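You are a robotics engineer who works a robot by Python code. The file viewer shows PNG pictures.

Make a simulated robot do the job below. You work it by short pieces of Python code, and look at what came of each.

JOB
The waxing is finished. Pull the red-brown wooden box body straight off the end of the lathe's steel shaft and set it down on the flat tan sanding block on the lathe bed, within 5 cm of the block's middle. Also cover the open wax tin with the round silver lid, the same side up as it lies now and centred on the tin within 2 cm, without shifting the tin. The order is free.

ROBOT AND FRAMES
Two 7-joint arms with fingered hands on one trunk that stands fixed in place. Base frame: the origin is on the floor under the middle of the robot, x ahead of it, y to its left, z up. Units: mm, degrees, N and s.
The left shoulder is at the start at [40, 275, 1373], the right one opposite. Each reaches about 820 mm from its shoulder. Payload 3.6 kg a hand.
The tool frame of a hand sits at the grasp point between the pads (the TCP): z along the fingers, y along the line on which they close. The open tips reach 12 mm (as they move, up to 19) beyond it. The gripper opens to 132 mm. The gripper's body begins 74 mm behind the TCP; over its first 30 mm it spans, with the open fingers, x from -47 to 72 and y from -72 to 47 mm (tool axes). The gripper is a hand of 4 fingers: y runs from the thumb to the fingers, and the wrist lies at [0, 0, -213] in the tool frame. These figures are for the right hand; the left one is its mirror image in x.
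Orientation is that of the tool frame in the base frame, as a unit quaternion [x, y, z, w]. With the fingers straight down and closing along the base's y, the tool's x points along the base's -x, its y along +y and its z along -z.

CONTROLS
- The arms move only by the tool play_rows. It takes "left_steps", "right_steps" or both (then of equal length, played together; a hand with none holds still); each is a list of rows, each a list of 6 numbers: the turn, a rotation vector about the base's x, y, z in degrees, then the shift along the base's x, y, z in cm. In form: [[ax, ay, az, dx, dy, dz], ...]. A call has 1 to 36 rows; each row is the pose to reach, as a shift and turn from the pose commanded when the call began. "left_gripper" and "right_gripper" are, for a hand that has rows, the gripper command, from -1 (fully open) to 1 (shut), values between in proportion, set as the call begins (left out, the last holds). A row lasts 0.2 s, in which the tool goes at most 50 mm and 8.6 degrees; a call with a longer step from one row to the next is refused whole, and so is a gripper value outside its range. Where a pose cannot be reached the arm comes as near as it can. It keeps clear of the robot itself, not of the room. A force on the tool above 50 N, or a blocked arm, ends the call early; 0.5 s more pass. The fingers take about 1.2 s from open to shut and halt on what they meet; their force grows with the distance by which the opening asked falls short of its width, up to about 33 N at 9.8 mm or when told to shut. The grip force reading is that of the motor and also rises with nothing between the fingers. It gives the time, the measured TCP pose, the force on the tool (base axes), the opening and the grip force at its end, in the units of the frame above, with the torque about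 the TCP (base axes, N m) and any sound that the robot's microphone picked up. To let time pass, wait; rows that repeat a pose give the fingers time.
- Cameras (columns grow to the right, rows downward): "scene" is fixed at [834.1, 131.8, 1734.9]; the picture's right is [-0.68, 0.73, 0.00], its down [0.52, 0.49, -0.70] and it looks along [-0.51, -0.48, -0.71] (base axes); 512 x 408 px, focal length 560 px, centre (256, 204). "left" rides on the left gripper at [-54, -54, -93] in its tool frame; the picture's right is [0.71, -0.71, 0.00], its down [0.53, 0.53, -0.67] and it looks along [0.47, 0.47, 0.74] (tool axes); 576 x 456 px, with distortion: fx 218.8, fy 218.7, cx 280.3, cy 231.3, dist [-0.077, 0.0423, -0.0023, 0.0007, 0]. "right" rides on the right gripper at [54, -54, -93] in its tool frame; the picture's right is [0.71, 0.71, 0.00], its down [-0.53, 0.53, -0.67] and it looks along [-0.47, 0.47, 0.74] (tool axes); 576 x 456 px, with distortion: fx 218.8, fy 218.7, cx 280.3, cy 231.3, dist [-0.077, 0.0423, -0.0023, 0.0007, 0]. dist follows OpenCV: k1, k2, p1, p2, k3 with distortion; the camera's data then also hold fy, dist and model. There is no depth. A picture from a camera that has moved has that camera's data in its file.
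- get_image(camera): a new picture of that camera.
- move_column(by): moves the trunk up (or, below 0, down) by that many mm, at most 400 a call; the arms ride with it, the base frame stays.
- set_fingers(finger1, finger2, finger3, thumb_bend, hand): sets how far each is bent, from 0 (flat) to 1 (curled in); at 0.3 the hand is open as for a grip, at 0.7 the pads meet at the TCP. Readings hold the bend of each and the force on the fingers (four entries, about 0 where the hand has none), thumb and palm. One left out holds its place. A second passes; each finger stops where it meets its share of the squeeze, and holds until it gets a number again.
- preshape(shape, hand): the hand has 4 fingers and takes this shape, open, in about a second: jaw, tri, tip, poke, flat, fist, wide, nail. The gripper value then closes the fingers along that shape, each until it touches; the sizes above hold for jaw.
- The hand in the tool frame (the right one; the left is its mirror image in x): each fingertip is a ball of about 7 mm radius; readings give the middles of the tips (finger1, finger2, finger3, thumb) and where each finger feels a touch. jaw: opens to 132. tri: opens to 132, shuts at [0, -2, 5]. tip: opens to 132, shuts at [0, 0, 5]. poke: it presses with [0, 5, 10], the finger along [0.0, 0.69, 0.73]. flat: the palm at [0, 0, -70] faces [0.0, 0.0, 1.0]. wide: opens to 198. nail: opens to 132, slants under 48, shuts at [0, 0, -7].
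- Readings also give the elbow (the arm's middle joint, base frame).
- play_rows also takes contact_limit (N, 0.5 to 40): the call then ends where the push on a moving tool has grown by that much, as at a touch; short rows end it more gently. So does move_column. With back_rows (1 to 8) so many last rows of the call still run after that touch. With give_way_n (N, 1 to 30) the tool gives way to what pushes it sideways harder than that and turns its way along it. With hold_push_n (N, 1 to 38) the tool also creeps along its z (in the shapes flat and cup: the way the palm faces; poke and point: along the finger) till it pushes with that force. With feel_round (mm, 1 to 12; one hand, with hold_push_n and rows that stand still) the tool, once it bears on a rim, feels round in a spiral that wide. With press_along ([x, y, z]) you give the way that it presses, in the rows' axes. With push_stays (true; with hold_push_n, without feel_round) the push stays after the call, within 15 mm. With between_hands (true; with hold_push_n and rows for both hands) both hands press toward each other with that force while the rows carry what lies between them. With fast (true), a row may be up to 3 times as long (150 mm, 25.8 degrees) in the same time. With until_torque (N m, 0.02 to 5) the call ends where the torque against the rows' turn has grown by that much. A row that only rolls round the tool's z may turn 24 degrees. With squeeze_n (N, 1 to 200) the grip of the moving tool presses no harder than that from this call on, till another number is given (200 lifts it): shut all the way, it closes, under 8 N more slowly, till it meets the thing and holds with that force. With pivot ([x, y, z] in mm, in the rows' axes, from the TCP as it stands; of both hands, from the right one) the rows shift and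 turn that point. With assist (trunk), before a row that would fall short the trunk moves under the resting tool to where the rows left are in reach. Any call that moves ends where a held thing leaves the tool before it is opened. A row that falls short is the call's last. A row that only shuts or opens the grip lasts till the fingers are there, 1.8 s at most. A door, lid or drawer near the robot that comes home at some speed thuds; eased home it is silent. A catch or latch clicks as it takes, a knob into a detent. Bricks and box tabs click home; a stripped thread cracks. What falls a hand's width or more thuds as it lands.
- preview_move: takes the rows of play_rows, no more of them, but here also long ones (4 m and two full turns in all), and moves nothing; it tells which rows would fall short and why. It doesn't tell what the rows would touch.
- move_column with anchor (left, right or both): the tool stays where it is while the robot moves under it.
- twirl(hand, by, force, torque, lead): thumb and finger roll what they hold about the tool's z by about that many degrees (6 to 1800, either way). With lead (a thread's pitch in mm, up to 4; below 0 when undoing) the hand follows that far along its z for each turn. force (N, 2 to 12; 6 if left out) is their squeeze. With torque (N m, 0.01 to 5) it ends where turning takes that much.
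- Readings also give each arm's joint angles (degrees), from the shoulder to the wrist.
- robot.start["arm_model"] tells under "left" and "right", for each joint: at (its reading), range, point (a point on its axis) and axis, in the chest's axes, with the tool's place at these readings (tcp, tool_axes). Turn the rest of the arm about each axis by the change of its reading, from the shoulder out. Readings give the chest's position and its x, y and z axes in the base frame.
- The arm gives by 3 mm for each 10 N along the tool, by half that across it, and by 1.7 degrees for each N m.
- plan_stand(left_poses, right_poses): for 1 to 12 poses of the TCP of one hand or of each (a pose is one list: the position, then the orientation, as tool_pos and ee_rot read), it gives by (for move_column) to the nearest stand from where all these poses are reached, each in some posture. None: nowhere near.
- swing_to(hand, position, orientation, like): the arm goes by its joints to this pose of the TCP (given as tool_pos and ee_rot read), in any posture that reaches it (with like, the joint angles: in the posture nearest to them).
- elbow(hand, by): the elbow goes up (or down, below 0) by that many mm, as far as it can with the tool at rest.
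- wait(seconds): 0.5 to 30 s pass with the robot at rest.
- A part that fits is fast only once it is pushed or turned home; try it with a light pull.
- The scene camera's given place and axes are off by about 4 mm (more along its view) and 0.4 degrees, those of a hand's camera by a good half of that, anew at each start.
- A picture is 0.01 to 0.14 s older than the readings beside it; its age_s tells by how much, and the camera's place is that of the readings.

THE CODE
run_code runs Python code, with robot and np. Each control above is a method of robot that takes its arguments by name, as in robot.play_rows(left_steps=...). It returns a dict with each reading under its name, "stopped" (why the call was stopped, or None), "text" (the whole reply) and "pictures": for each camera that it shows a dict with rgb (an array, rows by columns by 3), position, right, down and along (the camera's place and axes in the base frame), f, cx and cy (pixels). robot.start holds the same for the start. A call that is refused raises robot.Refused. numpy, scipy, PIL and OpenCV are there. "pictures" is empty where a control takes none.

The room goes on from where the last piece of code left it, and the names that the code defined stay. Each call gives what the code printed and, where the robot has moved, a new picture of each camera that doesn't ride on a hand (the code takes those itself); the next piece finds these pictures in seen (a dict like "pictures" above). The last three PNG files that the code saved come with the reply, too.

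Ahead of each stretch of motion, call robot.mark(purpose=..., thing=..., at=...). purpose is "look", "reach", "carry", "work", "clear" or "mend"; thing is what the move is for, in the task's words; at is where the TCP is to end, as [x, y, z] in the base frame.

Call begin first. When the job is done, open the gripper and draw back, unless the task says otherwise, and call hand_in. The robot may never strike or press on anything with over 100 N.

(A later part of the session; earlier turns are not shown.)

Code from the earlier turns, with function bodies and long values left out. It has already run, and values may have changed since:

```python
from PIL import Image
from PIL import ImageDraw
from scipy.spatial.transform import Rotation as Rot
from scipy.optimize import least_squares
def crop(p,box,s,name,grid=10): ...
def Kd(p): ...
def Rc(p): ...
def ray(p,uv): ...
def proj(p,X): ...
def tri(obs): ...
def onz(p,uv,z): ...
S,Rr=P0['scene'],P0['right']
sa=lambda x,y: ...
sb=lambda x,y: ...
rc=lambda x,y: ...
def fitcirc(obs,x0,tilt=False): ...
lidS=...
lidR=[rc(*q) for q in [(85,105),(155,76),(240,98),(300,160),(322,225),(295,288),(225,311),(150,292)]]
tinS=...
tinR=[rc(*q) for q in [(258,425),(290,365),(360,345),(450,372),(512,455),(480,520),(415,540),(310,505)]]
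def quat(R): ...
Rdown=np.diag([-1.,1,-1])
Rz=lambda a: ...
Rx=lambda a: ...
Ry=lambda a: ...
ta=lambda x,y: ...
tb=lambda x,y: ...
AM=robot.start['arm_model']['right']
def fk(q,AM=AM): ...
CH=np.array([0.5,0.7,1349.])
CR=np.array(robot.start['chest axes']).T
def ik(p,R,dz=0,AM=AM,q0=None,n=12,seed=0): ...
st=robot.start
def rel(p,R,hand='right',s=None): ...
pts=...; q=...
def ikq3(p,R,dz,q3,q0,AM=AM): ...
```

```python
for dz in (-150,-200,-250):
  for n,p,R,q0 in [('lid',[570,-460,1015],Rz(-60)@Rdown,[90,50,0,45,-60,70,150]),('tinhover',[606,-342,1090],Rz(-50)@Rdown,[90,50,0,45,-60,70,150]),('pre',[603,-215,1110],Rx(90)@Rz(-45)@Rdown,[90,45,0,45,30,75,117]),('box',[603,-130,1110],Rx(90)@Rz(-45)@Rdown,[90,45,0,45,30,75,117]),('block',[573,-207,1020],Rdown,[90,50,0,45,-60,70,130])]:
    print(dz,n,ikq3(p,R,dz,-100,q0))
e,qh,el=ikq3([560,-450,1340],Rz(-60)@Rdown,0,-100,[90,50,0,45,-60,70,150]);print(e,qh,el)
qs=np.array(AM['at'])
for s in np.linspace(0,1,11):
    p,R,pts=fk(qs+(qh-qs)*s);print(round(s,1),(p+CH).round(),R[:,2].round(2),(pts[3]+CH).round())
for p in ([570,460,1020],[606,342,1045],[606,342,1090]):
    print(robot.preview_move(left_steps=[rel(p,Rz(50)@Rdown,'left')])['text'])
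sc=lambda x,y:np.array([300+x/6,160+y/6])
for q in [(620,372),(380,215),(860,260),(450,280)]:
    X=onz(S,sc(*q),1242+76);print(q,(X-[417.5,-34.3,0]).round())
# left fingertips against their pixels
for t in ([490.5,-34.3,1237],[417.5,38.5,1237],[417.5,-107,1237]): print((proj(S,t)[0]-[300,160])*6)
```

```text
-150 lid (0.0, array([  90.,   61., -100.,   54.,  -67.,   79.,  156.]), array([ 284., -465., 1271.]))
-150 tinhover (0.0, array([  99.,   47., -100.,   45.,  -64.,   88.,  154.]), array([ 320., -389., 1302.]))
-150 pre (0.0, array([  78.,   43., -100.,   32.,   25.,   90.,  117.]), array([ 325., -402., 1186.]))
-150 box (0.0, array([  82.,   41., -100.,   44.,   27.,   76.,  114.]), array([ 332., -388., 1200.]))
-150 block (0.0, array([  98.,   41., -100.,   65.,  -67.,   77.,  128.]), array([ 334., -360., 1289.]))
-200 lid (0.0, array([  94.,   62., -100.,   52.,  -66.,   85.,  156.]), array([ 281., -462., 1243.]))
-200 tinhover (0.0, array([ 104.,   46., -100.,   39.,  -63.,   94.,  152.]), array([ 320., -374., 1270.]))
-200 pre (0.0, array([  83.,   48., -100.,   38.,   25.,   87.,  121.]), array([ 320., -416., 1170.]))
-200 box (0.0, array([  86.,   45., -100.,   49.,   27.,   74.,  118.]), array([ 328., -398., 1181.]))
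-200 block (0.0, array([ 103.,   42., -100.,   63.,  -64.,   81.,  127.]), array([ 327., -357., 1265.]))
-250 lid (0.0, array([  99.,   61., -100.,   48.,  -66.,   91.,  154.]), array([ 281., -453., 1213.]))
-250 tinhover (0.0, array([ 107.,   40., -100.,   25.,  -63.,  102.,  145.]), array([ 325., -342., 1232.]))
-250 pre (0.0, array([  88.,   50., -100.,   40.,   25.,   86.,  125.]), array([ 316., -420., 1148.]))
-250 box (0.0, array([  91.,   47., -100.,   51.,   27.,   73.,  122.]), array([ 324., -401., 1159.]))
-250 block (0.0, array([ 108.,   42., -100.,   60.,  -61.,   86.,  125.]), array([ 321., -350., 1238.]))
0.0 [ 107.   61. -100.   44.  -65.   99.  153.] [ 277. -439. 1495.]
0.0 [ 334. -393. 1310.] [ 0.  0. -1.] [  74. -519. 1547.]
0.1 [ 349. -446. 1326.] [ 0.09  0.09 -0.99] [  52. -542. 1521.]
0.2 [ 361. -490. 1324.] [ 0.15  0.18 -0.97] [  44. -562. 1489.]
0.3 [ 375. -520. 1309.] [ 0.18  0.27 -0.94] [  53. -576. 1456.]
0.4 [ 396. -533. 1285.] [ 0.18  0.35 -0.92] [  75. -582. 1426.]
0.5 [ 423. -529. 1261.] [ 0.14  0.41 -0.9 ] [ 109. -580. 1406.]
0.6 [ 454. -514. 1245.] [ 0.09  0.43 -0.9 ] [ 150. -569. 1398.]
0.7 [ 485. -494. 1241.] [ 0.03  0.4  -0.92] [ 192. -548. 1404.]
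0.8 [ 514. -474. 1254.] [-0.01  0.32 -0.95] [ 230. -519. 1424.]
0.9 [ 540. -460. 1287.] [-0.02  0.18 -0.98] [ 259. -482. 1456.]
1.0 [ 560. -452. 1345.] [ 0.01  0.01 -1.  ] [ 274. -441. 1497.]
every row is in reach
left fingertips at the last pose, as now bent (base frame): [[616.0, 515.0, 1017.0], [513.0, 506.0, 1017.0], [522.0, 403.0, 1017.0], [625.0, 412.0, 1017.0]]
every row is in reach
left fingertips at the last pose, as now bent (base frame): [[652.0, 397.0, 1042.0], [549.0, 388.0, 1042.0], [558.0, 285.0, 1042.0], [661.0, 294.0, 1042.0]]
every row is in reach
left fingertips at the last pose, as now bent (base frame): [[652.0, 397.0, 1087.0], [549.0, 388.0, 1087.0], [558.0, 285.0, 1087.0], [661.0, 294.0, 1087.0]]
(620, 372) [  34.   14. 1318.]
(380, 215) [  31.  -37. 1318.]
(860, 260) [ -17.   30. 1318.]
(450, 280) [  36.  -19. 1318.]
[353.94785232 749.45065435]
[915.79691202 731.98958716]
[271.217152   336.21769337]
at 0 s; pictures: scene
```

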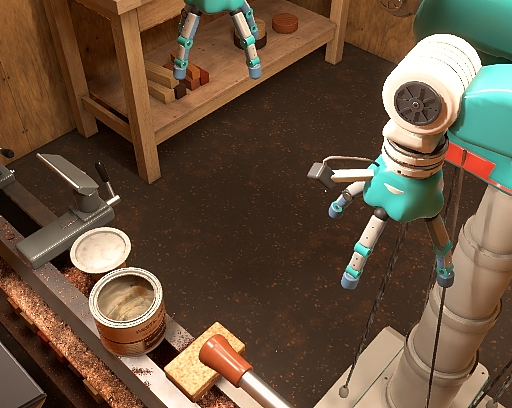

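```python
def show(r,h='right'):
    global st
    st=r
    print('t',r['t'],'stopped',r['stopped'])
    for k in ['tool_pos','ee_rot','contact_force','wrist_torque','finger_gap','grasp_force','bend','finger forces','fingertips','joint angles','elbow']:
        print(' ',k,r.get(h+'_'+k))
    print('  chest',r.get('chest position'),'left',r.get('left_tool_pos'))
    extra=[l for l in r['text'].split('\n') if not l.startswith(('left_','right_','t:','chest','trunk'))]
    print(extra)
V={}
def snap(name,cam='right',s=2):
    r=robot.get_image(camera=cam);p=r['pictures'][cam];V[name]=p
    im=Image.fromarray(p['rgb']); im.resize((im.width*s,im.height*s),Image.LANCZOS).save(name+'.png');return p
V['r0']=Rr;V['s0']=S
robot.mark(purpose='reach',thing='round silver lid',at=[570,-460,1015])
r=robot.swing_to(hand='right',position=[560,-450,1340],orientation=[float(v) for v in quat(Rz(-60)@Rdown)],like=[107,61,-100,44,-65,99,153])
show(r);snap('r1')
```

```text
t 5.2 stopped None
  tool_pos [560.8, -451.1, 1339.3]
  ee_rot [0.499, 0.867, 0.002, -0.001]
  contact_force [0.5, 0.4, 0.0]
  wrist_torque [0.0, -0.01, 0.01]
  finger_gap 131.8
  grasp_force 0.0
  bend [0.3, 0.3, 0.3, 0.3]
  finger forces [0.1, 0.1, 0.0, 0.1, 0.0, 0.1]
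  fingertips [[72.1, 0.3, 4.4], [-0.7, 72.2, 5.4], [-71.8, 0.2, 4.4], [0.1, -72.8, 5.6]]
  joint angles [105.3, 61.3, -95.9, 45.0, -67.8, 100.2, 154.0]
  elbow [277.4, -443.9, 1491.8]
  chest [1.9, -0.4, 1350.0] left [418.0, -34.6, 1242.0]
[]
at 5 s; pictures: scene, r1.png
```

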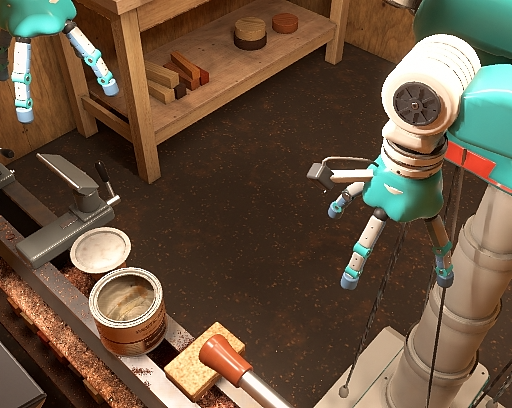

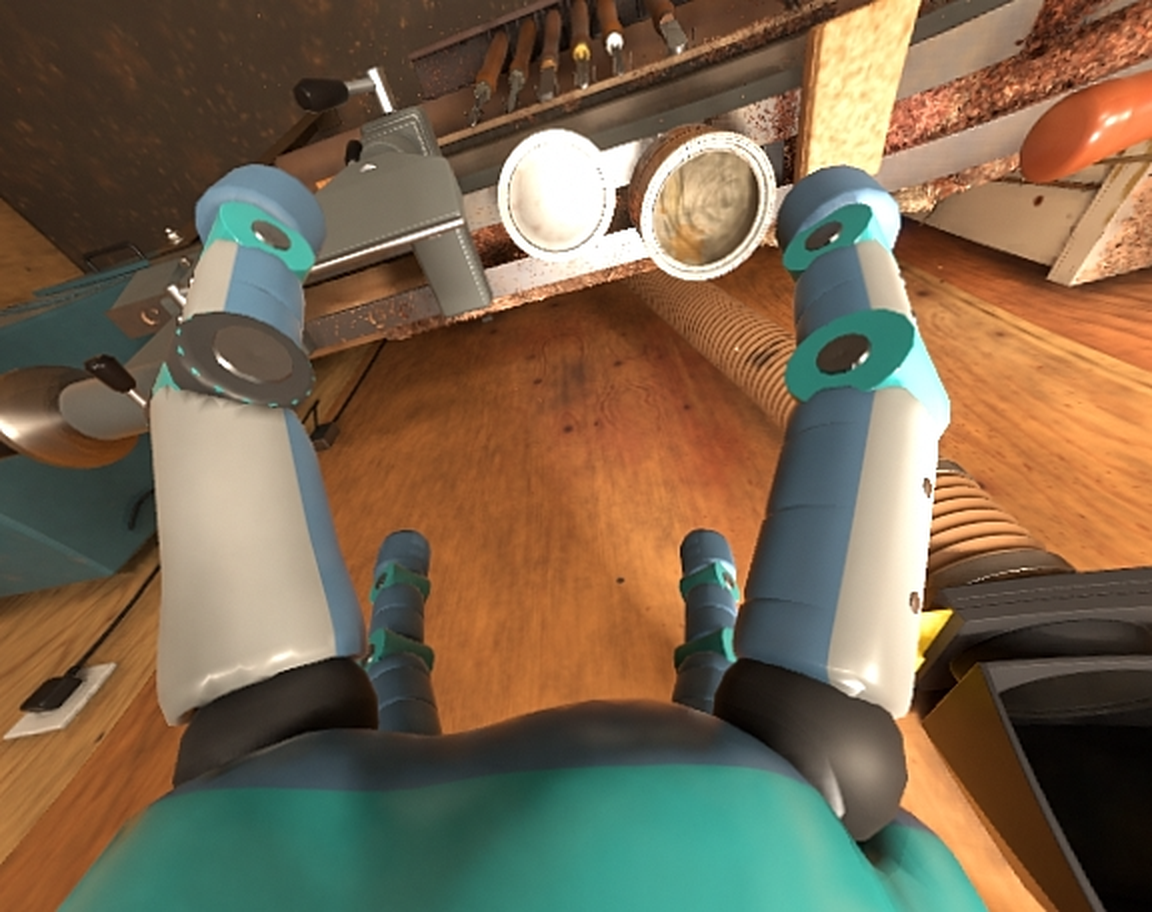

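```python
V['s1']=seen['scene']
L=snap('l1','left')
im=Image.open('l1.png');d=ImageDraw.Draw(im)
for z,col in [(1150,(0,255,0)),(1045,(255,0,255))]:
    ring=[[418+82*np.cos(a),-34+82*np.sin(a),z] for a in np.linspace(0,2*np.pi,40)]
    d.line([tuple(2*u+1) for u in proj(L,ring)],fill=col,width=2)
im.save('l1.png')
for z in (900,1000,1100): print(z,onz(L,(172,172),z).round(),onz(L,(105,150),z).round(),onz(L,(222,188),z).round())
crop(V['r1'],(200,30,420,160),5,'a.png')
```

```text
900 [485. 232. 900.] [609. 284. 900.] [383. 188. 900.]
1000 [ 482.  158. 1000.] [ 577.  199. 1000.] [ 403.  124. 1000.]
1100 [ 479.   85. 1100.] [ 546.  113. 1100.] [ 424.   61. 1100.]
at 5 s; pictures: l1.png, a.png
```

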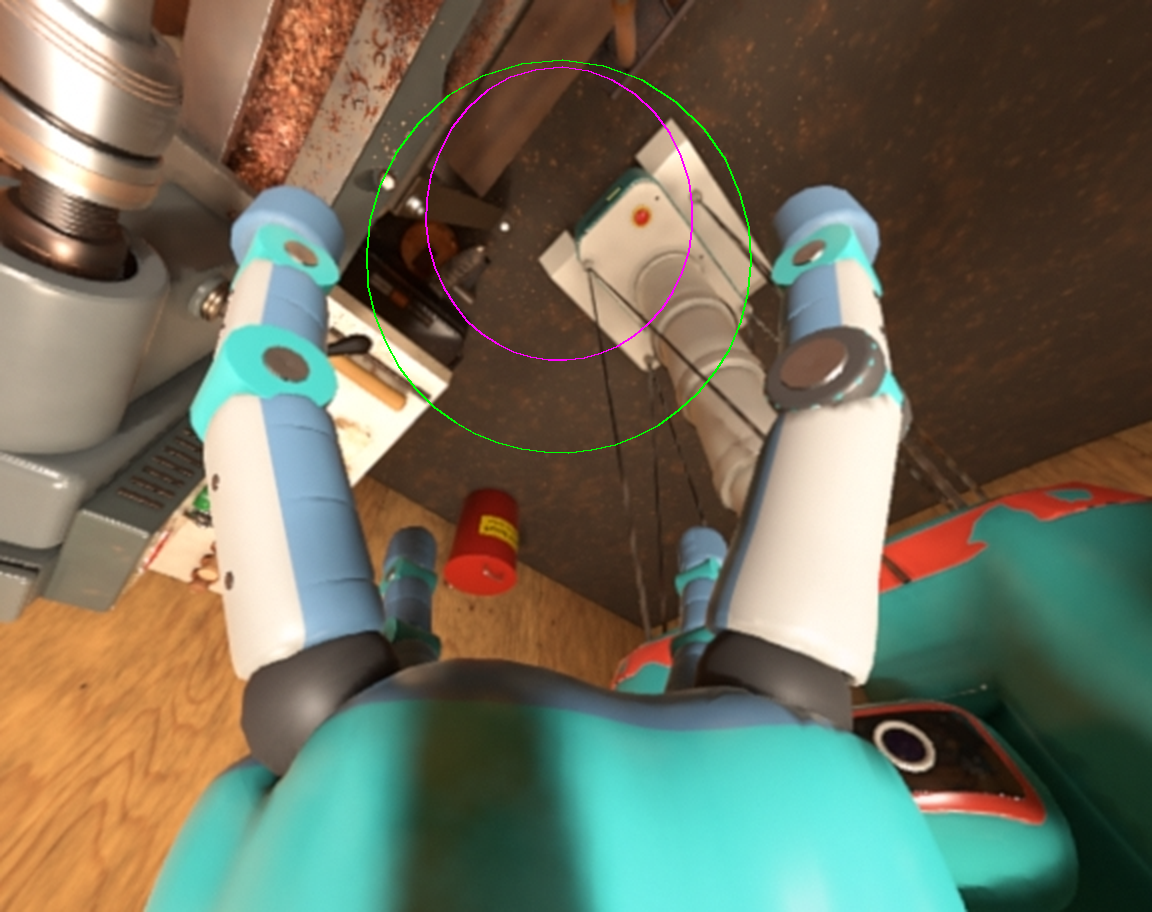

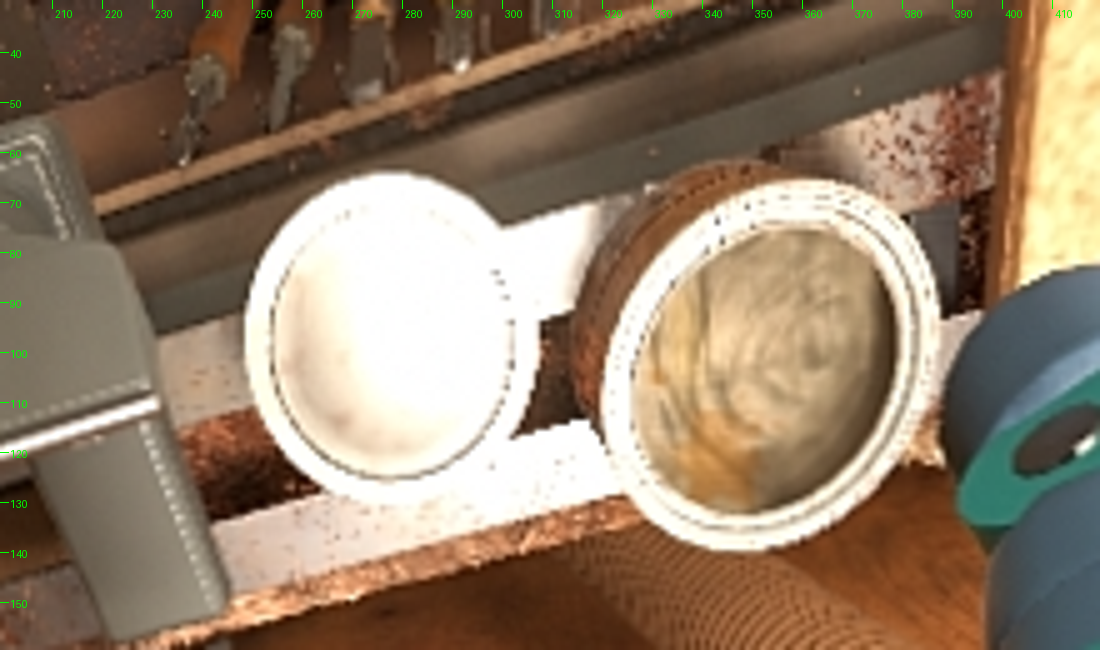

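```python
robot.mark(purpose='reach',thing='round silver lid',at=[570,-460,1015])
r=robot.move_column(by=-180)
show(r);print(r['chest axes']);snap('r2')
```

```text
t 7.8 stopped None
  tool_pos [559.3, -449.5, 1160.4]
  ee_rot [0.499, 0.867, 0.002, -0.001]
  contact_force [0.2, 1.4, -0.8]
  wrist_torque [0.0, 0.01, 0.02]
  finger_gap 131.8
  grasp_force 0.1
  bend [0.3, 0.3, 0.3, 0.3]
  finger forces [0.0, 0.0, 0.0, 0.0, 0.1, 0.0]
  fingertips [[72.1, 0.3, 4.4], [-0.7, 72.2, 5.4], [-71.8, 0.2, 4.4], [0.1, -72.8, 5.6]]
  joint angles [102.6, 63.1, -84.9, 47.6, -75.1, 103.7, 156.4]
  elbow [278.4, -453.4, 1301.9]
  chest [6.4, -0.3, 1168.1] left [416.8, -34.2, 1063.1]
[]
[[0.9997, 0.0, -0.0229], [0.0, 1.0, 0.0], [0.0229, 0.0, 0.9997]]
at 8 s; pictures: scene, r2.png
```

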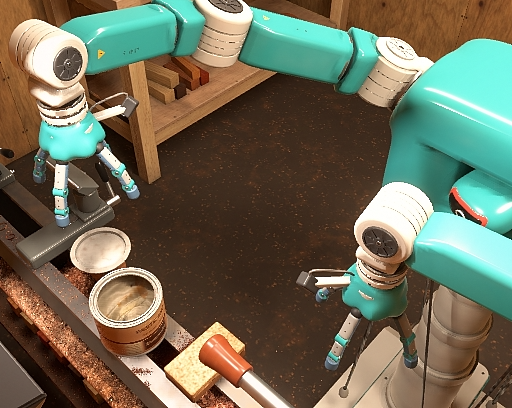

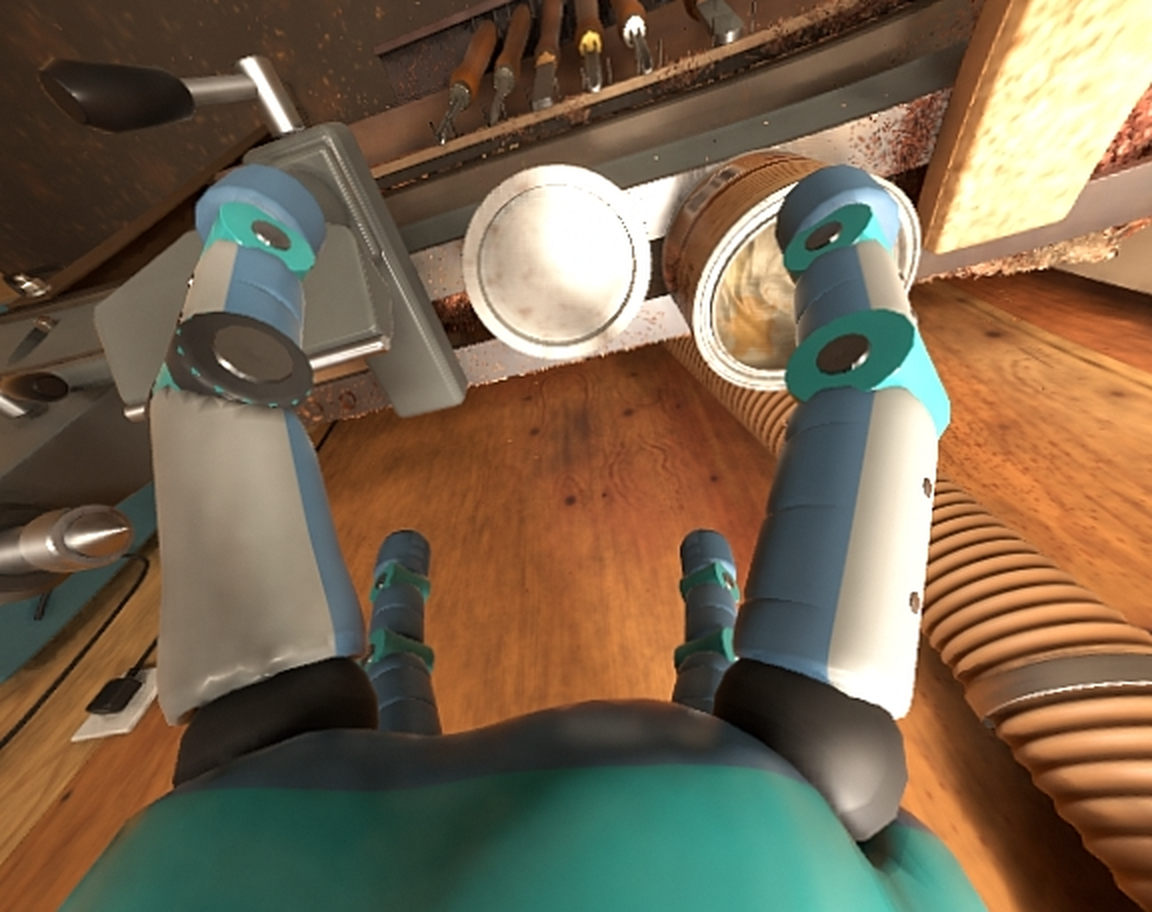

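```python
V['s2']=seen['scene'];ST={'r2':st}
crop(V['r2'],(220,65,470,205),4,'a.png')
crop(V['r2'],(110,20,250,220),5,'b.png')
crop(V['s2'],(20,100,160,240),7,'c.png')
```

```text
at 8 s; pictures: a.png, b.png, c.png
```

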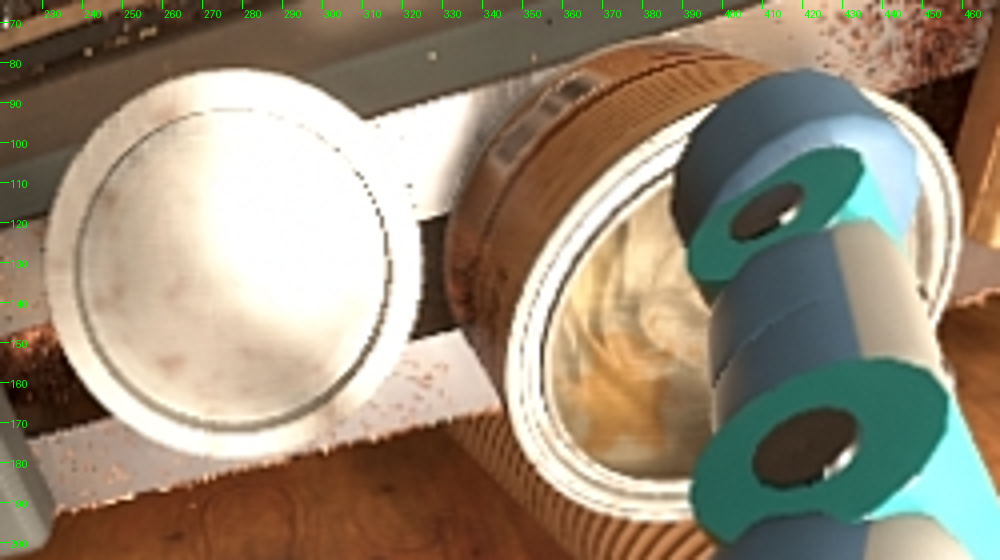

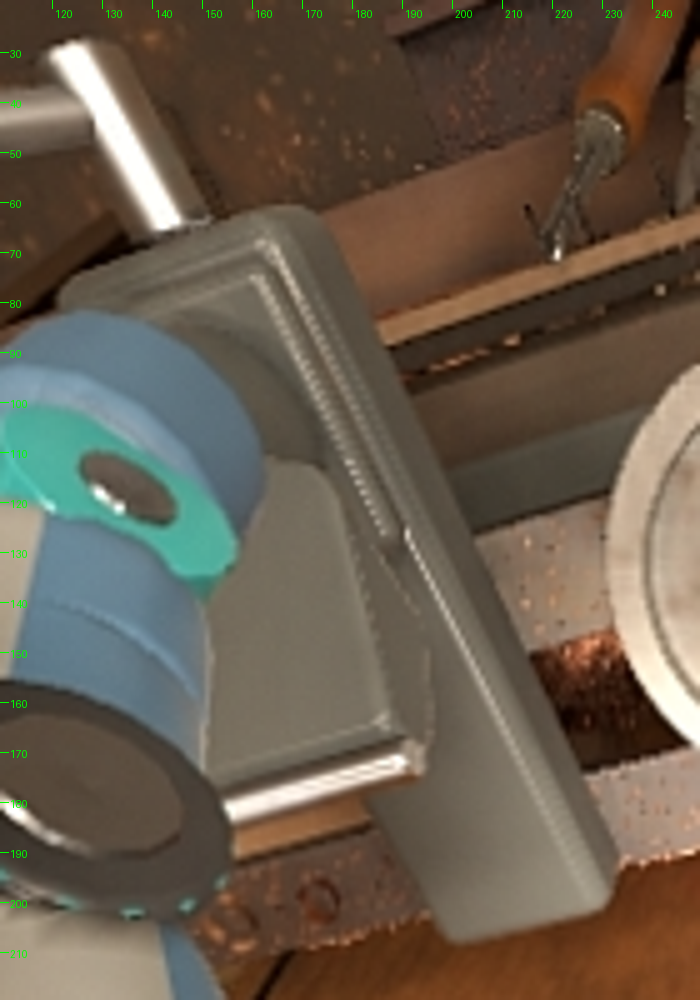

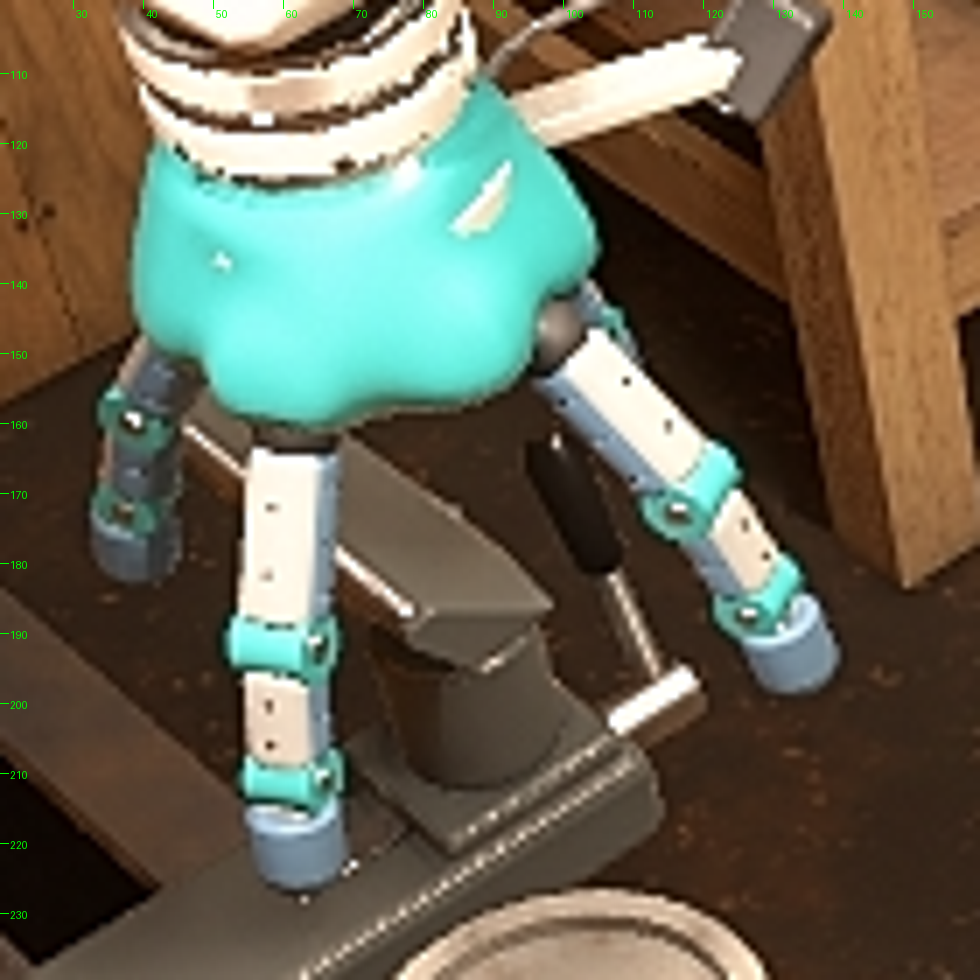

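```python
def cc(box0,s,off): return lambda x,y:np.array([box0[0]+x/s-off,box0[1]+y/s-off])
r1a=cc((200,30),5,.5);r2a=cc((220,65),4,.5);r2b=cc((110,20),5,.5);s2c=cc((20,100),7,0);f2=cc((0,0),2,.5)
def adj(p,d):
    q=dict(p);R=Rc(p);R2=R@Rot.from_rotvec(np.radians(d[3:6])).as_matrix()
    q['position']=p['position']+R@d[:3];q['right'],q['down'],q['along']=R2.T;return q
def tipw(s,h,i): return np.array(s[h+'_tool_pos'])+Rot.from_quat(s[h+'_ee_rot']).as_matrix()@np.array(s[h+'_fingertips'][i])
known=[('s0',tipw(robot.start,'left',2),sc(298,738)),('s0',tipw(robot.start,'left',1),sc(873,723)),('s0',tipw(robot.start,'left',0) if False else tipw(robot.start,'left',3),sc(205,310)),
 ('s2',tipw(ST['r2'],'right',0),s2c(793,650)),('s2',tipw(ST['r2'],'right',1),s2c(297,843)),('s2',tipw(ST['r2'],'right',2),s2c(136,543))]
print([(k[1].round(),(proj(V[k[0]],k[1])[0]-k[2]).round(1)) for k in known])
circ={'lid':[('s0',lidS),('r0',lidR),('r1',[r1a(*q) for q in [(243,335),(265,250),(320,190),(390,171),(460,193),(539,345),(525,410),(300,480),(260,420)]]),
 ('r2',[r2a(*q) for q in [(45,265),(70,175),(140,97),(235,68),(320,89),(423,260),(412,330),(300,443),(225,457),(130,427),(70,360)]])],
 'tin':[('s0',tinS),('r0',tinR),('r1',[r1a(*q) for q in [(602,400),(630,300),(700,215),(810,179),(900,215),(941,310),(910,430),(840,515),(740,550),(640,510)]]),
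 ('r2',[r2a(*q) for q in [(505,380),(530,280),(600,183),(690,115),(900,104),(962,205),(945,300),(660,521),(570,498),(520,440)]])]}
pts={'A':[('s0',sb(470,117)),('r0',rc(697,387))],'B':[('s0',sb(667,280)),('r0',rc(785,455))],
 'C':[('s0',sb(300,632)),('r0',rc(640,565)),('r2',f2(1062,220))],'D':[('s0',sb(97,442)),('r0',rc(555,510)),('r2',f2(936,252))],
 'rest':[('s0',ta(558,378)),('r1',r1a(160,405)),('r2',r2b(420,762))],
 'hub':[('s0',ta(833,437)),('r0',tb(750,183)),('r1',f2(377,69)),('r2',r2b(85,48))],
 'banjo':[('s0',ta(115,770)),('r1',r1a(112,640)),('r2',r2b(455,940))]}
def BA(circ,pts,known,c0):
    cn=list(circ);pn=list(pts)
    x0=np.r_[np.zeros(12),np.concatenate([c0[k] for k in cn]),np.concatenate([tri([(V[v],u) for v,u in pts[k]])[0] for k in pn])]
    def cams(x): return {k:adj(p,x[:6] if k[0]=='s' else x[6:12]) for k,p in V.items() if k[0] in 'sr'}
    def res(x,det=False):
        C=cams(x);o={'prior':np.r_[x[:6]/[4,4,6,.4,.4,.4],x[6:12]/[2,2,2,.25,.25,.25]]}
        o['known']=np.concatenate([(proj(C[v],X)[0]-u)/1.2 for v,X,u in known])
        for i,k in enumerate(cn):
            c=x[12+4*i:16+4*i]
            for v,us in circ[k]:
                l=[]
                for u in us:
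                    X=onz(C[v],u,c[2]);d=X-c[:3];Y=c[:3]+d/np.linalg.norm(d)*c[3]
                    l.append(np.sign(np.linalg.norm(d)-c[3])*np.linalg.norm(proj(C[v],Y)[0]-u)/.6)
                o[k+v]=np.array(l)
        b=12+4*len(cn)
        for i,k in enumerate(pn):
            o[k]=np.concatenate([(proj(C[v],x[b+3*i:b+3*i+3])[0]-u)/1. for v,u in pts[k]])
        return o if det else np.concatenate(list(o.values()))
    r=least_squares(res,x0,loss='soft_l1',diff_step=None);x=r.x
    sd=np.sqrt(np.diag(np.linalg.inv(r.jac.T@r.jac)))
    print('scene',x[:6].round(2),'hand',x[6:12].round(2))
    out={}
    for i,k in enumerate(cn): out[k]=x[12+4*i:16+4*i];print(k,out[k].round(1),sd[12+4*i:16+4*i].round(1))
    b=12+4*len(cn)
    for i,k in enumerate(pn): out[k]=x[b+3*i:b+3*i+3];print(k,out[k].round(1))
    print({k:round(float(np.sqrt(np.mean(v**2))),1) for k,v in res(x,True).items()})
    return x[:6],x[6:12],out
dS,dH,G=BA(circ,pts,known,{'lid':[570,-460,1019,50],'tin':[606,-342,1038,54]})
```

```text
[(array([ 345.,  -34., 1237.]), array([ 79.3, -69.3])), (array([ 417.,   38., 1238.]), array([7.4, 0.5])), (array([ 418., -107., 1238.]), array([10.7,  4.3])), (array([ 523., -387., 1156.]), array([7.6, 4.6])), (array([ 622., -414., 1155.]), array([10.7,  4.9])), (array([ 596., -511., 1156.]), array([11.2,  5.2]))]
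scene [ 6.    1.83  0.09 -0.09  0.48 -0.71] hand [-1.28 -1.71  5.79  0.05  0.84  0.21]
lid [ 564.4 -450.3 1012.5   49.5] [0.9 0.9 1.9 0.3]
tin [ 600.  -331.7 1032.9   54.6] [1.2 1.1 1.9 0.3]
A [ 512.2 -229.5  973.9]
B [ 511.5 -168.7  974.5]
C [ 621.3 -166.6  976.7]
D [ 620.8 -227.4  976.3]
rest [ 544.9 -511.7 1097.8]
hub [ 447.1 -566.3  970.1]
banjo [ 646.4 -594.8  975.8]
{'prior': 1.5, 'known': 23.7, 'lids0': 0.4, 'lidr0': 1.0, 'lidr1': 1.2, 'lidr2': 0.6, 'tins0': 0.6, 'tinr0': 0.7, 'tinr1': 0.6, 'tinr2': 0.6, 'A': 0.1, 'B': 0.0, 'C': 0.3, 'D': 0.4, 'rest': 0.6, 'hub': 0.3, 'banjo': 0.3}
at 8 s; pictures: none, as the robot has not moved
```

```python
known[0]=('s0',tipw(robot.start,'left',0),known[0][2])
p=V['r2'];im=Image.open('r2.png');d=ImageDraw.Draw(im)
s=ST['r2'];Rt=Rot.from_quat(s['right_ee_rot']).as_matrix()
print('cam in tool',(Rt.T@(p['position']-s['right_tool_pos'])).round(1),(Rt.T@Rc(p)).round(3))
for t in ([72.5,0,5],[0,72.5,5],[-72.5,0,5],[0,-72.5,5]):
    X=np.array(s['right_tool_pos'])+Rt@t;u=proj(p,X)[0]*2+1;print(t,u.round(1))
    for dz in (-7,7):
        ring=[X+Rt@[8*np.cos(a),8*np.sin(a),dz] for a in np.linspace(0,2*np.pi,30)]
        d.line([tuple(2*u+1) for u in proj(p,ring)],fill=(255,255,0))
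im.crop((150,120,1000,700)).resize((1275,870),Image.LANCZOS).save('a.png')
dS,dH,G=BA(circ,pts,known,{'lid':[570,-460,1019,50],'tin':[606,-342,1038,54]})
```

```text
cam in tool [ 52.9 -53.9 -93.7] [[ 0.707 -0.527 -0.472]
 [ 0.707  0.525  0.473]
 [-0.001 -0.669  0.744]]
[72.5, 0, 5] [807.3 235.4]
[0, 72.5, 5] [703.4 540.7]
[-72.5, 0, 5] [422.8 541. ]
[0, -72.5, 5] [321.3 236. ]
scene [ 5.26  2.23  5.29 -0.14  0.43 -0.49] hand [-1.61 -1.85  6.96  0.08  0.7   0.32]
lid [ 564.5 -451.1 1012.3   49.3] [0.9 0.8 1.9 0.3]
tin [ 600.4 -333.  1032.7   54.4] [1.2 1.  1.9 0.2]
A [ 513.3 -231.   973.8]
B [ 512.8 -170.5  974.5]
C [ 622.  -168.7  976.7]
D [ 621.4 -229.2  976.3]
rest [ 545.  -512.3 1097.1]
hub [ 447.2 -566.6  969.6]
banjo [ 645.9 -595.5  975.7]
{'prior': 1.6, 'known': 1.0, 'lids0': 0.4, 'lidr0': 0.9, 'lidr1': 1.2, 'lidr2': 0.6, 'tins0': 0.7, 'tinr0': 0.7, 'tinr1': 0.6, 'tinr2': 0.6, 'A': 0.0, 'B': 0.1, 'C': 0.3, 'D': 0.5, 'rest': 0.7, 'hub': 0.3, 'banjo': 0.3}
at 8 s; pictures: a.png
```

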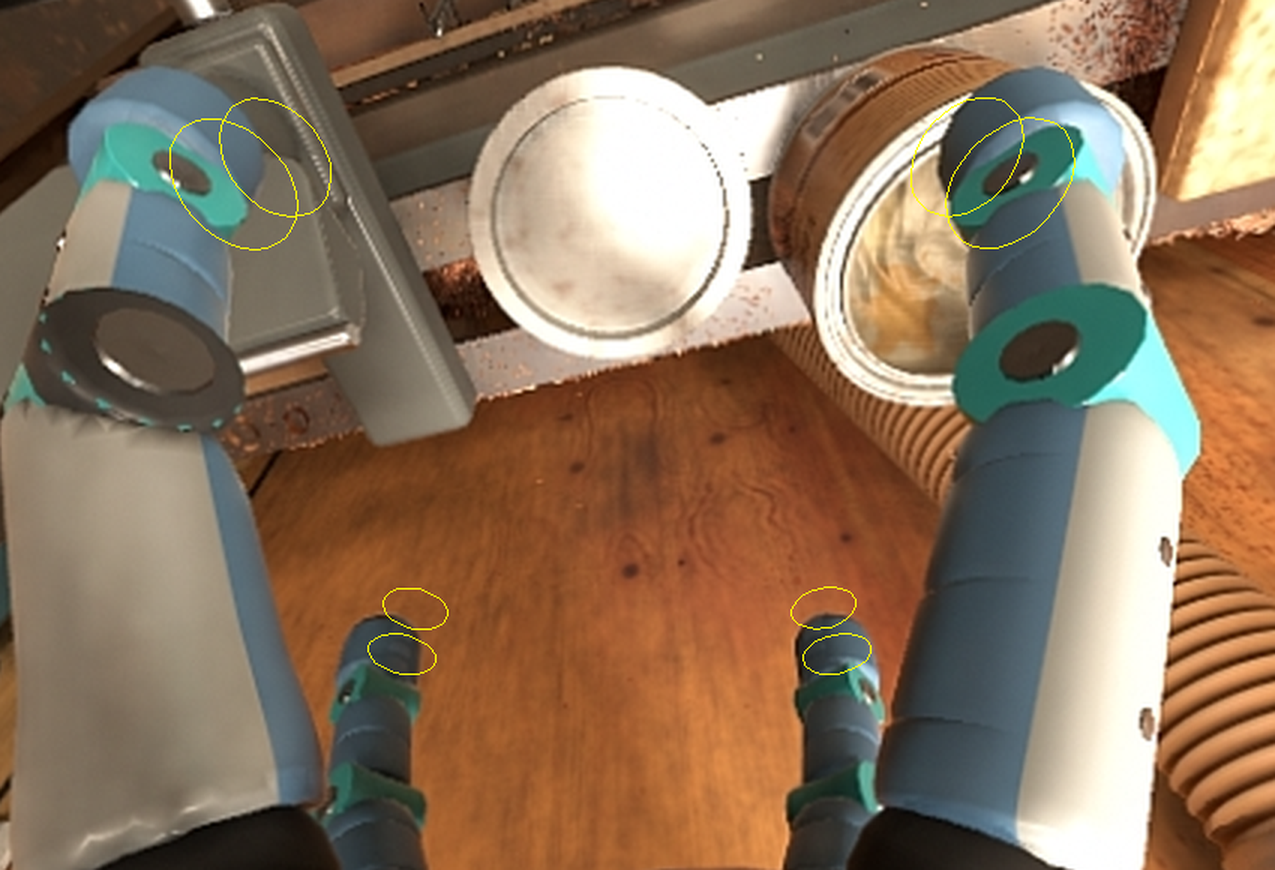

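```python
def mont(items,name):
    ims=[crop(p,b,s,'t.png',grid=10) for p,b,s in items]
    W=sum(i.width for i in ims);H=max(i.height for i in ims);M=Image.new('RGB',(W,H));x=0
    for i in ims: M.paste(i,(x,0));x+=i.width
    M.save(name)
mont([(V['r1'],(90,75,170,155),7),(V['r1'],(380,75,460,155),7)],'a.png')
mont([(V['r1'],(175,255,225,345),10),(V['r1'],(330,255,380,345),10)],'b.png')
mont([(V['l1'],(105,85,185,165),7),(V['l1'],(375,85,455,165),7)],'c.png')
import os;os.remove('t.png')
```

```text
at 8 s; pictures: a.png, b.png, c.png
```

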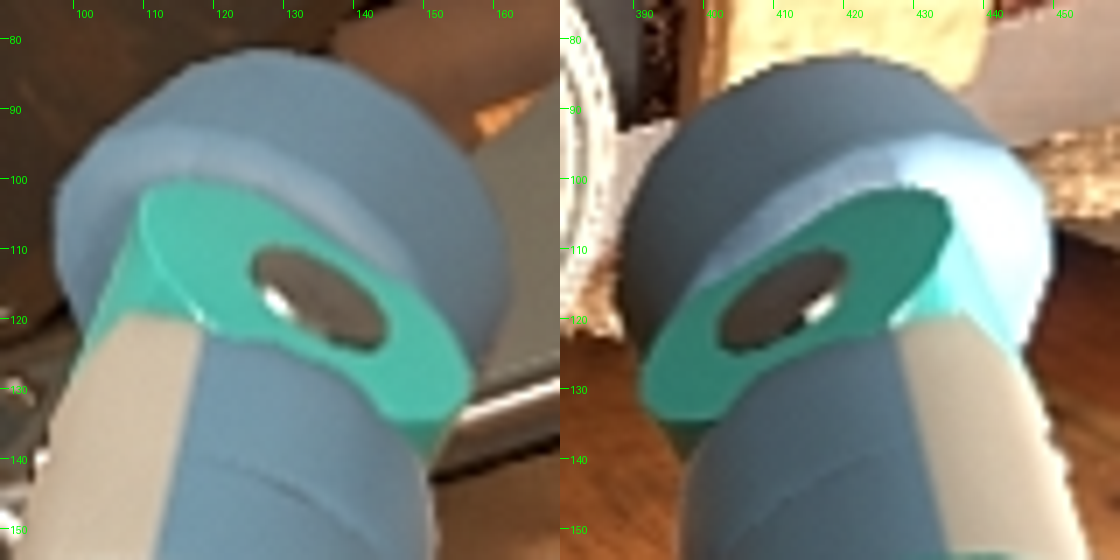

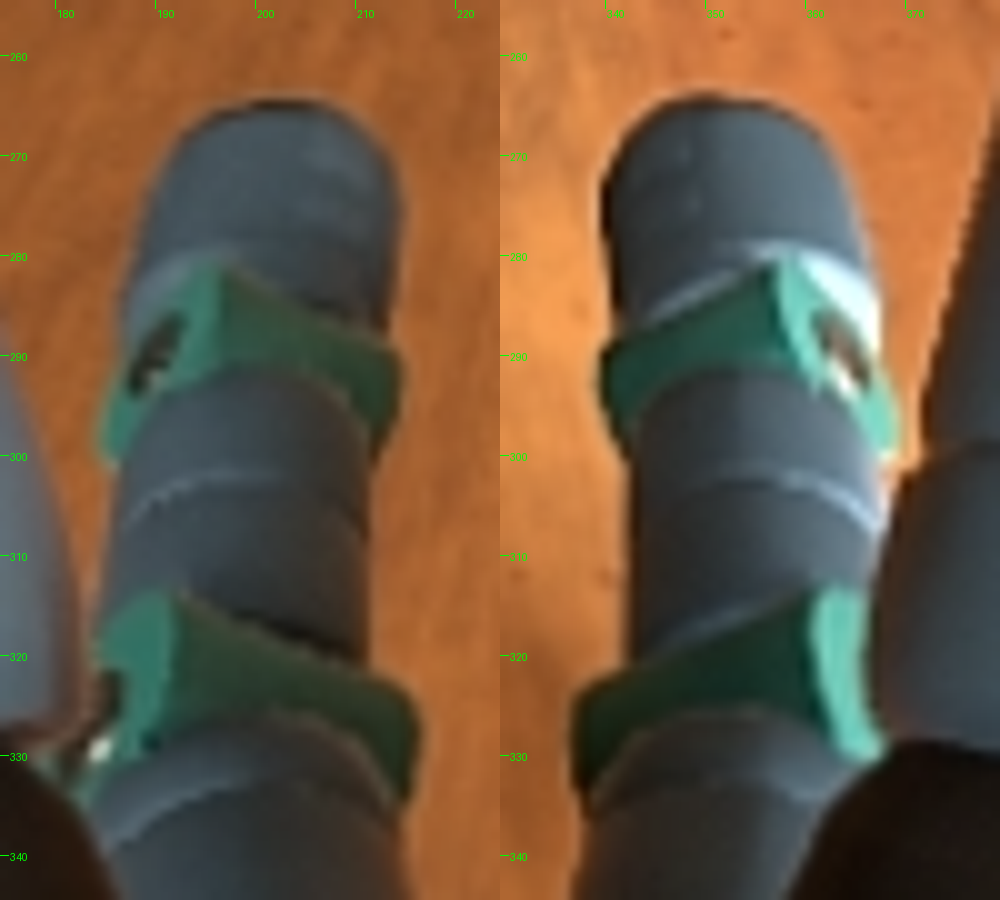

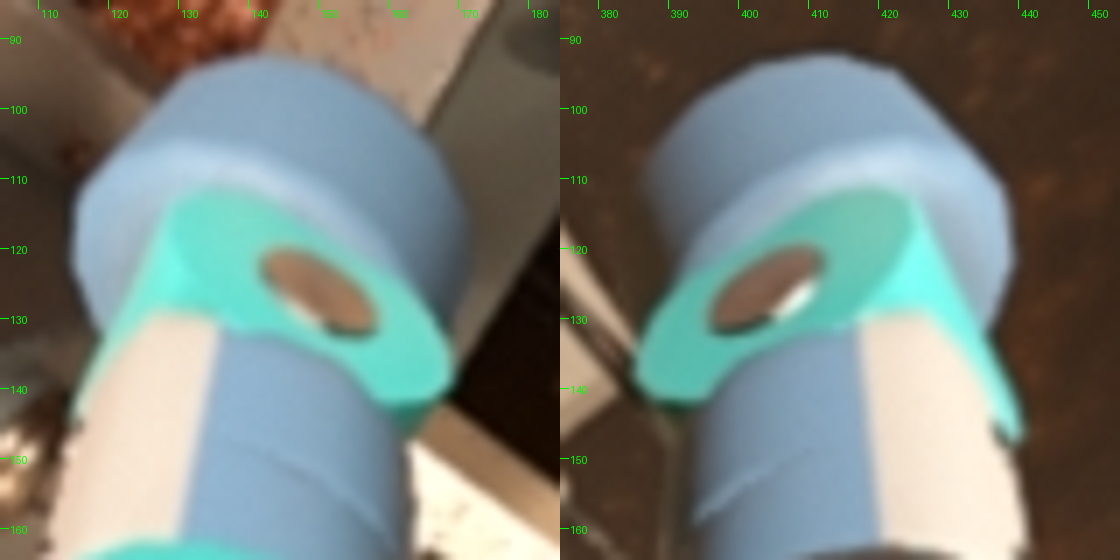

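```python
def toolcam(p,left=False):
    q=dict(p)
    if not left: q.update(position=np.array([54,-54,-93.5]),right=np.array([.7071,.7071,0]),down=np.array([-.526,.526,-.6683]),along=np.array([-.4726,.4726,.7439]))
    else: q.update(position=np.array([-54,-54,-93.5]),right=np.array([.7071,-.7071,0]),down=np.array([.526,.526,-.6683]),along=np.array([.4726,.4726,.7439]))
    return q
TR,TL=toolcam(V['r1']),toolcam(V['l1'],True)
def handres(dR,dL,g):
    rp,w,zp,rm,wm,zm,rt,zt=g
    a,b=adj(TR,dR),adj(TL,dL);o=[]
    for X,u,s in [([w,-rp,zp],(134.9,117.1),1),([rp,-w,zp],(411.4,117.4),1),([-rp,-w,zp],(190.3,290),.7),([w,rp,zp],(363.5,290),.7),
                ([wm,-rm,zm],(127,176.5),2),([rm,-wm,zm],(421,176),2),
                ([0,-rt,zt],(130.2,106.6),3),([rt,0,zt],(419.2,107.1),3),([-rt,0,zt],(201,277),1.5),([0,rt,zt],(353.3,276.7),1.5)]:
        o+=list((proj(a,X)[0]-u)/s)
    for X,u,s in [([-rp,-w,zp],(150.1,126.2),1),([-w,-rp,zp],(403.9,126.1),1),([-w,rp,zp],(194.5,288.5),1.2),([rp,-w,zp],(359,288),1.2),([-rm,-wm,zm],(142.5,181.5),2),([-wm,-rm,zm],(406.5,180.5),2)]:
        o+=list((proj(b,X)[0]-u)/s)
    return np.array(o)
pr=np.array([2.3,2.3,3,.25,.25,.25])
f=lambda x:np.r_[x[:6]/pr,x[6:12]/pr,handres(x[:6],x[6:12],x[12:]),(x[18]-72.5)/1.5]
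r=least_squares(f,np.r_[np.zeros(12),72,8,-8,65,8,-30,72.5,0]);print(r.x[:6].round(2),r.x[6:12].round(2),r.x[12:].round(1),r.fun.round(1))
print(np.sqrt(np.diag(np.linalg.inv(r.jac.T@r.jac))).round(2))
HG=r.x.copy()
```

```text
[ 2.    1.77  5.98 -0.1   0.09  0.04] [ 1.3   2.06 -0.13  0.06  0.12 -0.07] [ 68.3   6.6 -16.7  58.6   4.2 -39.2  74.5  -0.8] [ 0.9  0.8  2.  -0.4  0.4  0.1  0.6  0.9 -0.   0.2  0.5 -0.3  0.4  0.3
  0.8 -0.2 -0.2 -0.1 -0.1 -0.1 -0.5 -0.1 -0.9  0.   0.8 -0.  -0.9 -0.2
 -0.1  0.4  0.1  0.6 -0.7  0.1 -0.6  0.5  0.3 -0.9  1.5 -0.3  0.3 -0.3
  0.8  0.3  1.4]
[0.42 1.44 1.72 0.2  0.19 0.14 0.46 1.44 1.79 0.22 0.22 0.17 1.15 0.27
 2.14 1.32 5.59 6.59 1.21 2.35]
at 8 s; pictures: none, as the robot has not moved
```

```python
def tipdef(s,h,i):
    R=Rot.from_quat(s[h+'_ee_rot']).as_matrix();t=np.array(s[h+'_fingertips'][i]);t[2]=0
    return np.array(s[h+'_tool_pos']),R,t/np.linalg.norm(t)
known=[('s0',tipdef(robot.start,'left',0),sc(298,738)),('s0',tipdef(robot.start,'left',1),sc(873,723)),('s0',tipdef(robot.start,'left',3),sc(205,310)),
 ('s2',tipdef(ST['r2'],'right',0),s2c(793,650)),('s2',tipdef(ST['r2'],'right',1),s2c(297,843)),('s2',tipdef(ST['r2'],'right',2),s2c(136,543))]
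def BA(circ,pts,known,c0):
    cn=list(circ);pn=list(pts);vn=[k for k in V if k[0]=='r']
    x0=np.r_[np.zeros(6),HG,np.concatenate([c0[k] for k in cn]),np.concatenate([tri([(V[v],u) for v,u in pts[k]])[0] for k in pn]),np.zeros(6*len(vn))]
    b0=26;b=b0+4*len(cn);b2=b+3*len(pn)
    def cams(x):
        C={k:adj(p,x[:6]) for k,p in V.items() if k[0]=='s'}
        for i,k in enumerate(vn): C[k]=adj(V[k],x[6:12]+x[b2+6*i:b2+6*i+6])
        return C
    def res(x,det=False):
        C=cams(x);o={'prior':np.r_[x[:6]/[4,4,6,.4,.4,.4],x[6:12]/pr,x[12:18]/pr,(x[24]-72.5)/1.5,(x[25]-3)/3]}
        o['jit']=x[b2:]/np.tile([.7,.7,.7,.15,.15,.15],len(vn))
        o['hand']=handres(x[6:12],x[12:18],x[18:26])
        o['known']=np.concatenate([(proj(C[v],p+R@(t*x[24]+[0,0,x[25]]))[0]-u)/1.2 for v,(p,R,t),u in known])
        for i,k in enumerate(cn):
            c=x[b0+4*i:b0+4+4*i]
            for v,us in circ[k]:
                X=np.array([onz(C[v],u,c[2]) for u in us]);d=X-c[:3];n=np.linalg.norm(d,axis=1);Y=c[:3]+d/n[:,None]*c[3]
                o[k+v]=np.sign(n-c[3])*np.linalg.norm(proj(C[v],Y)-np.array(us),axis=1)/.6
        for i,k in enumerate(pn):
            o[k]=np.concatenate([(proj(C[v],x[b+3*i:b+3*i+3])[0]-u)/1. for v,u in pts[k]])
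        return o if det else np.concatenate(list(o.values()))
    r=least_squares(res,x0,loss='soft_l1',max_nfev=30,x_scale='jac');x=r.x
    sd=np.sqrt(np.diag(np.linalg.inv(r.jac.T@r.jac)))
    print('scene',x[:6].round(2),'hand',x[6:12].round(2),'vis tip',x[24:26].round(1))
    out={}
    for i,k in enumerate(cn): out[k]=x[b0+4*i:b0+4+4*i];print(k,out[k].round(1),sd[b0+4*i:b0+4+4*i].round(1))
    for i,k in enumerate(pn): out[k]=x[b+3*i:b+3*i+3];print(k,out[k].round(1))
    print({k:round(float(np.sqrt(np.mean(v**2))),1) for k,v in res(x,True).items()})
    return x[:6],x[6:12],out,cams(x)
dS,dH,G,C=BA(circ,pts,known,{'lid':[565,-451,1012,50],'tin':[600,-333,1033,54]})
```

```text
scene [ 3.53 -0.01  0.02 -0.23  0.54 -0.47] hand [ 1.53  0.34  6.21 -0.    0.33  0.16] vis tip [75.4  1.8]
lid [ 565.9 -450.2 1015.    49.3] [0.9 0.9 2.2 0.3]
tin [ 601.9 -332.4 1034.9   54.3] [0.9 0.9 2.1 0.2]
A [ 514.8 -230.   976.2]
B [ 514.3 -169.4  976.7]
C [ 623.9 -168.6  977.6]
D [ 623.2 -229.   977.7]
rest [ 546.1 -510.4 1100.6]
hub [ 448.3 -566.   971.9]
banjo [ 647.2 -595.   978.3]
{'prior': 0.9, 'jit': 0.3, 'hand': 0.6, 'known': 0.6, 'lids0': 0.4, 'lidr0': 0.8, 'lidr1': 1.0, 'lidr2': 0.7, 'tins0': 0.6, 'tinr0': 0.4, 'tinr1': 0.5, 'tinr2': 0.5, 'A': 0.1, 'B': 0.0, 'C': 0.3, 'D': 0.4, 'rest': 0.5, 'hub': 0.4, 'banjo': 0.2}
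at 8 s; pictures: none, as the robot has not moved
```

```python
from scipy.spatial.transform import Slerp
cmd={'p':np.array([559.6,-449.7,1160.2]),'R':Rz(-60)@Rdown}
def rows_from(poses):
    return [[float(v) for v in list(np.degrees(Rot.from_matrix(R@cmd['R'].T).as_rotvec()))+list((np.array(p)-cmd['p'])/10)] for p,R in poses]
def ease(n):
    s=np.arange(1,n+1)/n;return .5-.5*np.cos(np.pi*s)
def line(p,R,n,p0=None,R0=None,e=ease):
    p0=cmd['p'] if p0 is None else np.array(p0,float);R0=cmd['R'] if R0 is None else R0
    sl=Slerp([0,1],Rot.from_matrix([R0,R]))
    return [(p0+(np.array(p)-p0)*s,sl(min(s,1)).as_matrix()) for s in e(n)]
def play(poses,**k):
    r=robot.play_rows(right_steps=rows_from(poses),**k)
    if r['stopped'] is None: cmd['p'],cmd['R']=np.array(poses[-1][0],float),poses[-1][1]
    else: cmd['p'],cmd['R']=np.array(r['right_tool_pos']),Rot.from_quat(r['right_ee_rot']).as_matrix()
    show(r);return r
def prev(poses): print(robot.preview_move(right_steps=rows_from(poses))['text'])
RL=Rz(-60)@Rdown
path=line([566,-450,1048],RL,7)
prev(path+[([566,-450,1020],RL)])
robot.mark(purpose='reach',thing='round silver lid',at=[566,-450,1022])
r=play(path,right_gripper=-0.75);ST['r3']=r;snap('r3')
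```

```text
every row is in reach
right fingertips at the last pose, as now bent (base frame): [[530.0, -388.0, 1015.0], [629.0, -414.0, 1015.0], [602.0, -513.0, 1015.0], [503.0, -487.0, 1015.0]]
t 9.6 stopped None
  tool_pos [565.8, -449.5, 1046.6]
  ee_rot [0.499, 0.867, 0.002, -0.001]
  contact_force [0.1, -0.2, -0.3]
  wrist_torque [0.01, -0.03, 0.01]
  finger_gap 112.5
  grasp_force 0.1
  bend [0.35, 0.35, 0.35, 0.37]
  finger forces [0.0, 0.1, 0.0, 0.0, 0.0, 0.0]
  fingertips [[64.4, -0.3, 6.3], [0.5, 64.0, 5.6], [-63.8, 0.6, 5.9], [0.6, -64.3, 5.0]]
  joint angles [90.9, 65.2, -85.2, 58.0, -75.5, 90.4, 160.9]
  elbow [275.8, -480.9, 1252.0]
  chest [6.7, -0.3, 1168.0] left [418.0, -34.4, 1063.3]
["right joints allow a turn about the tool's z of: [10.0, -330.0]"]
at 10 s; pictures: scene, r3.png
```

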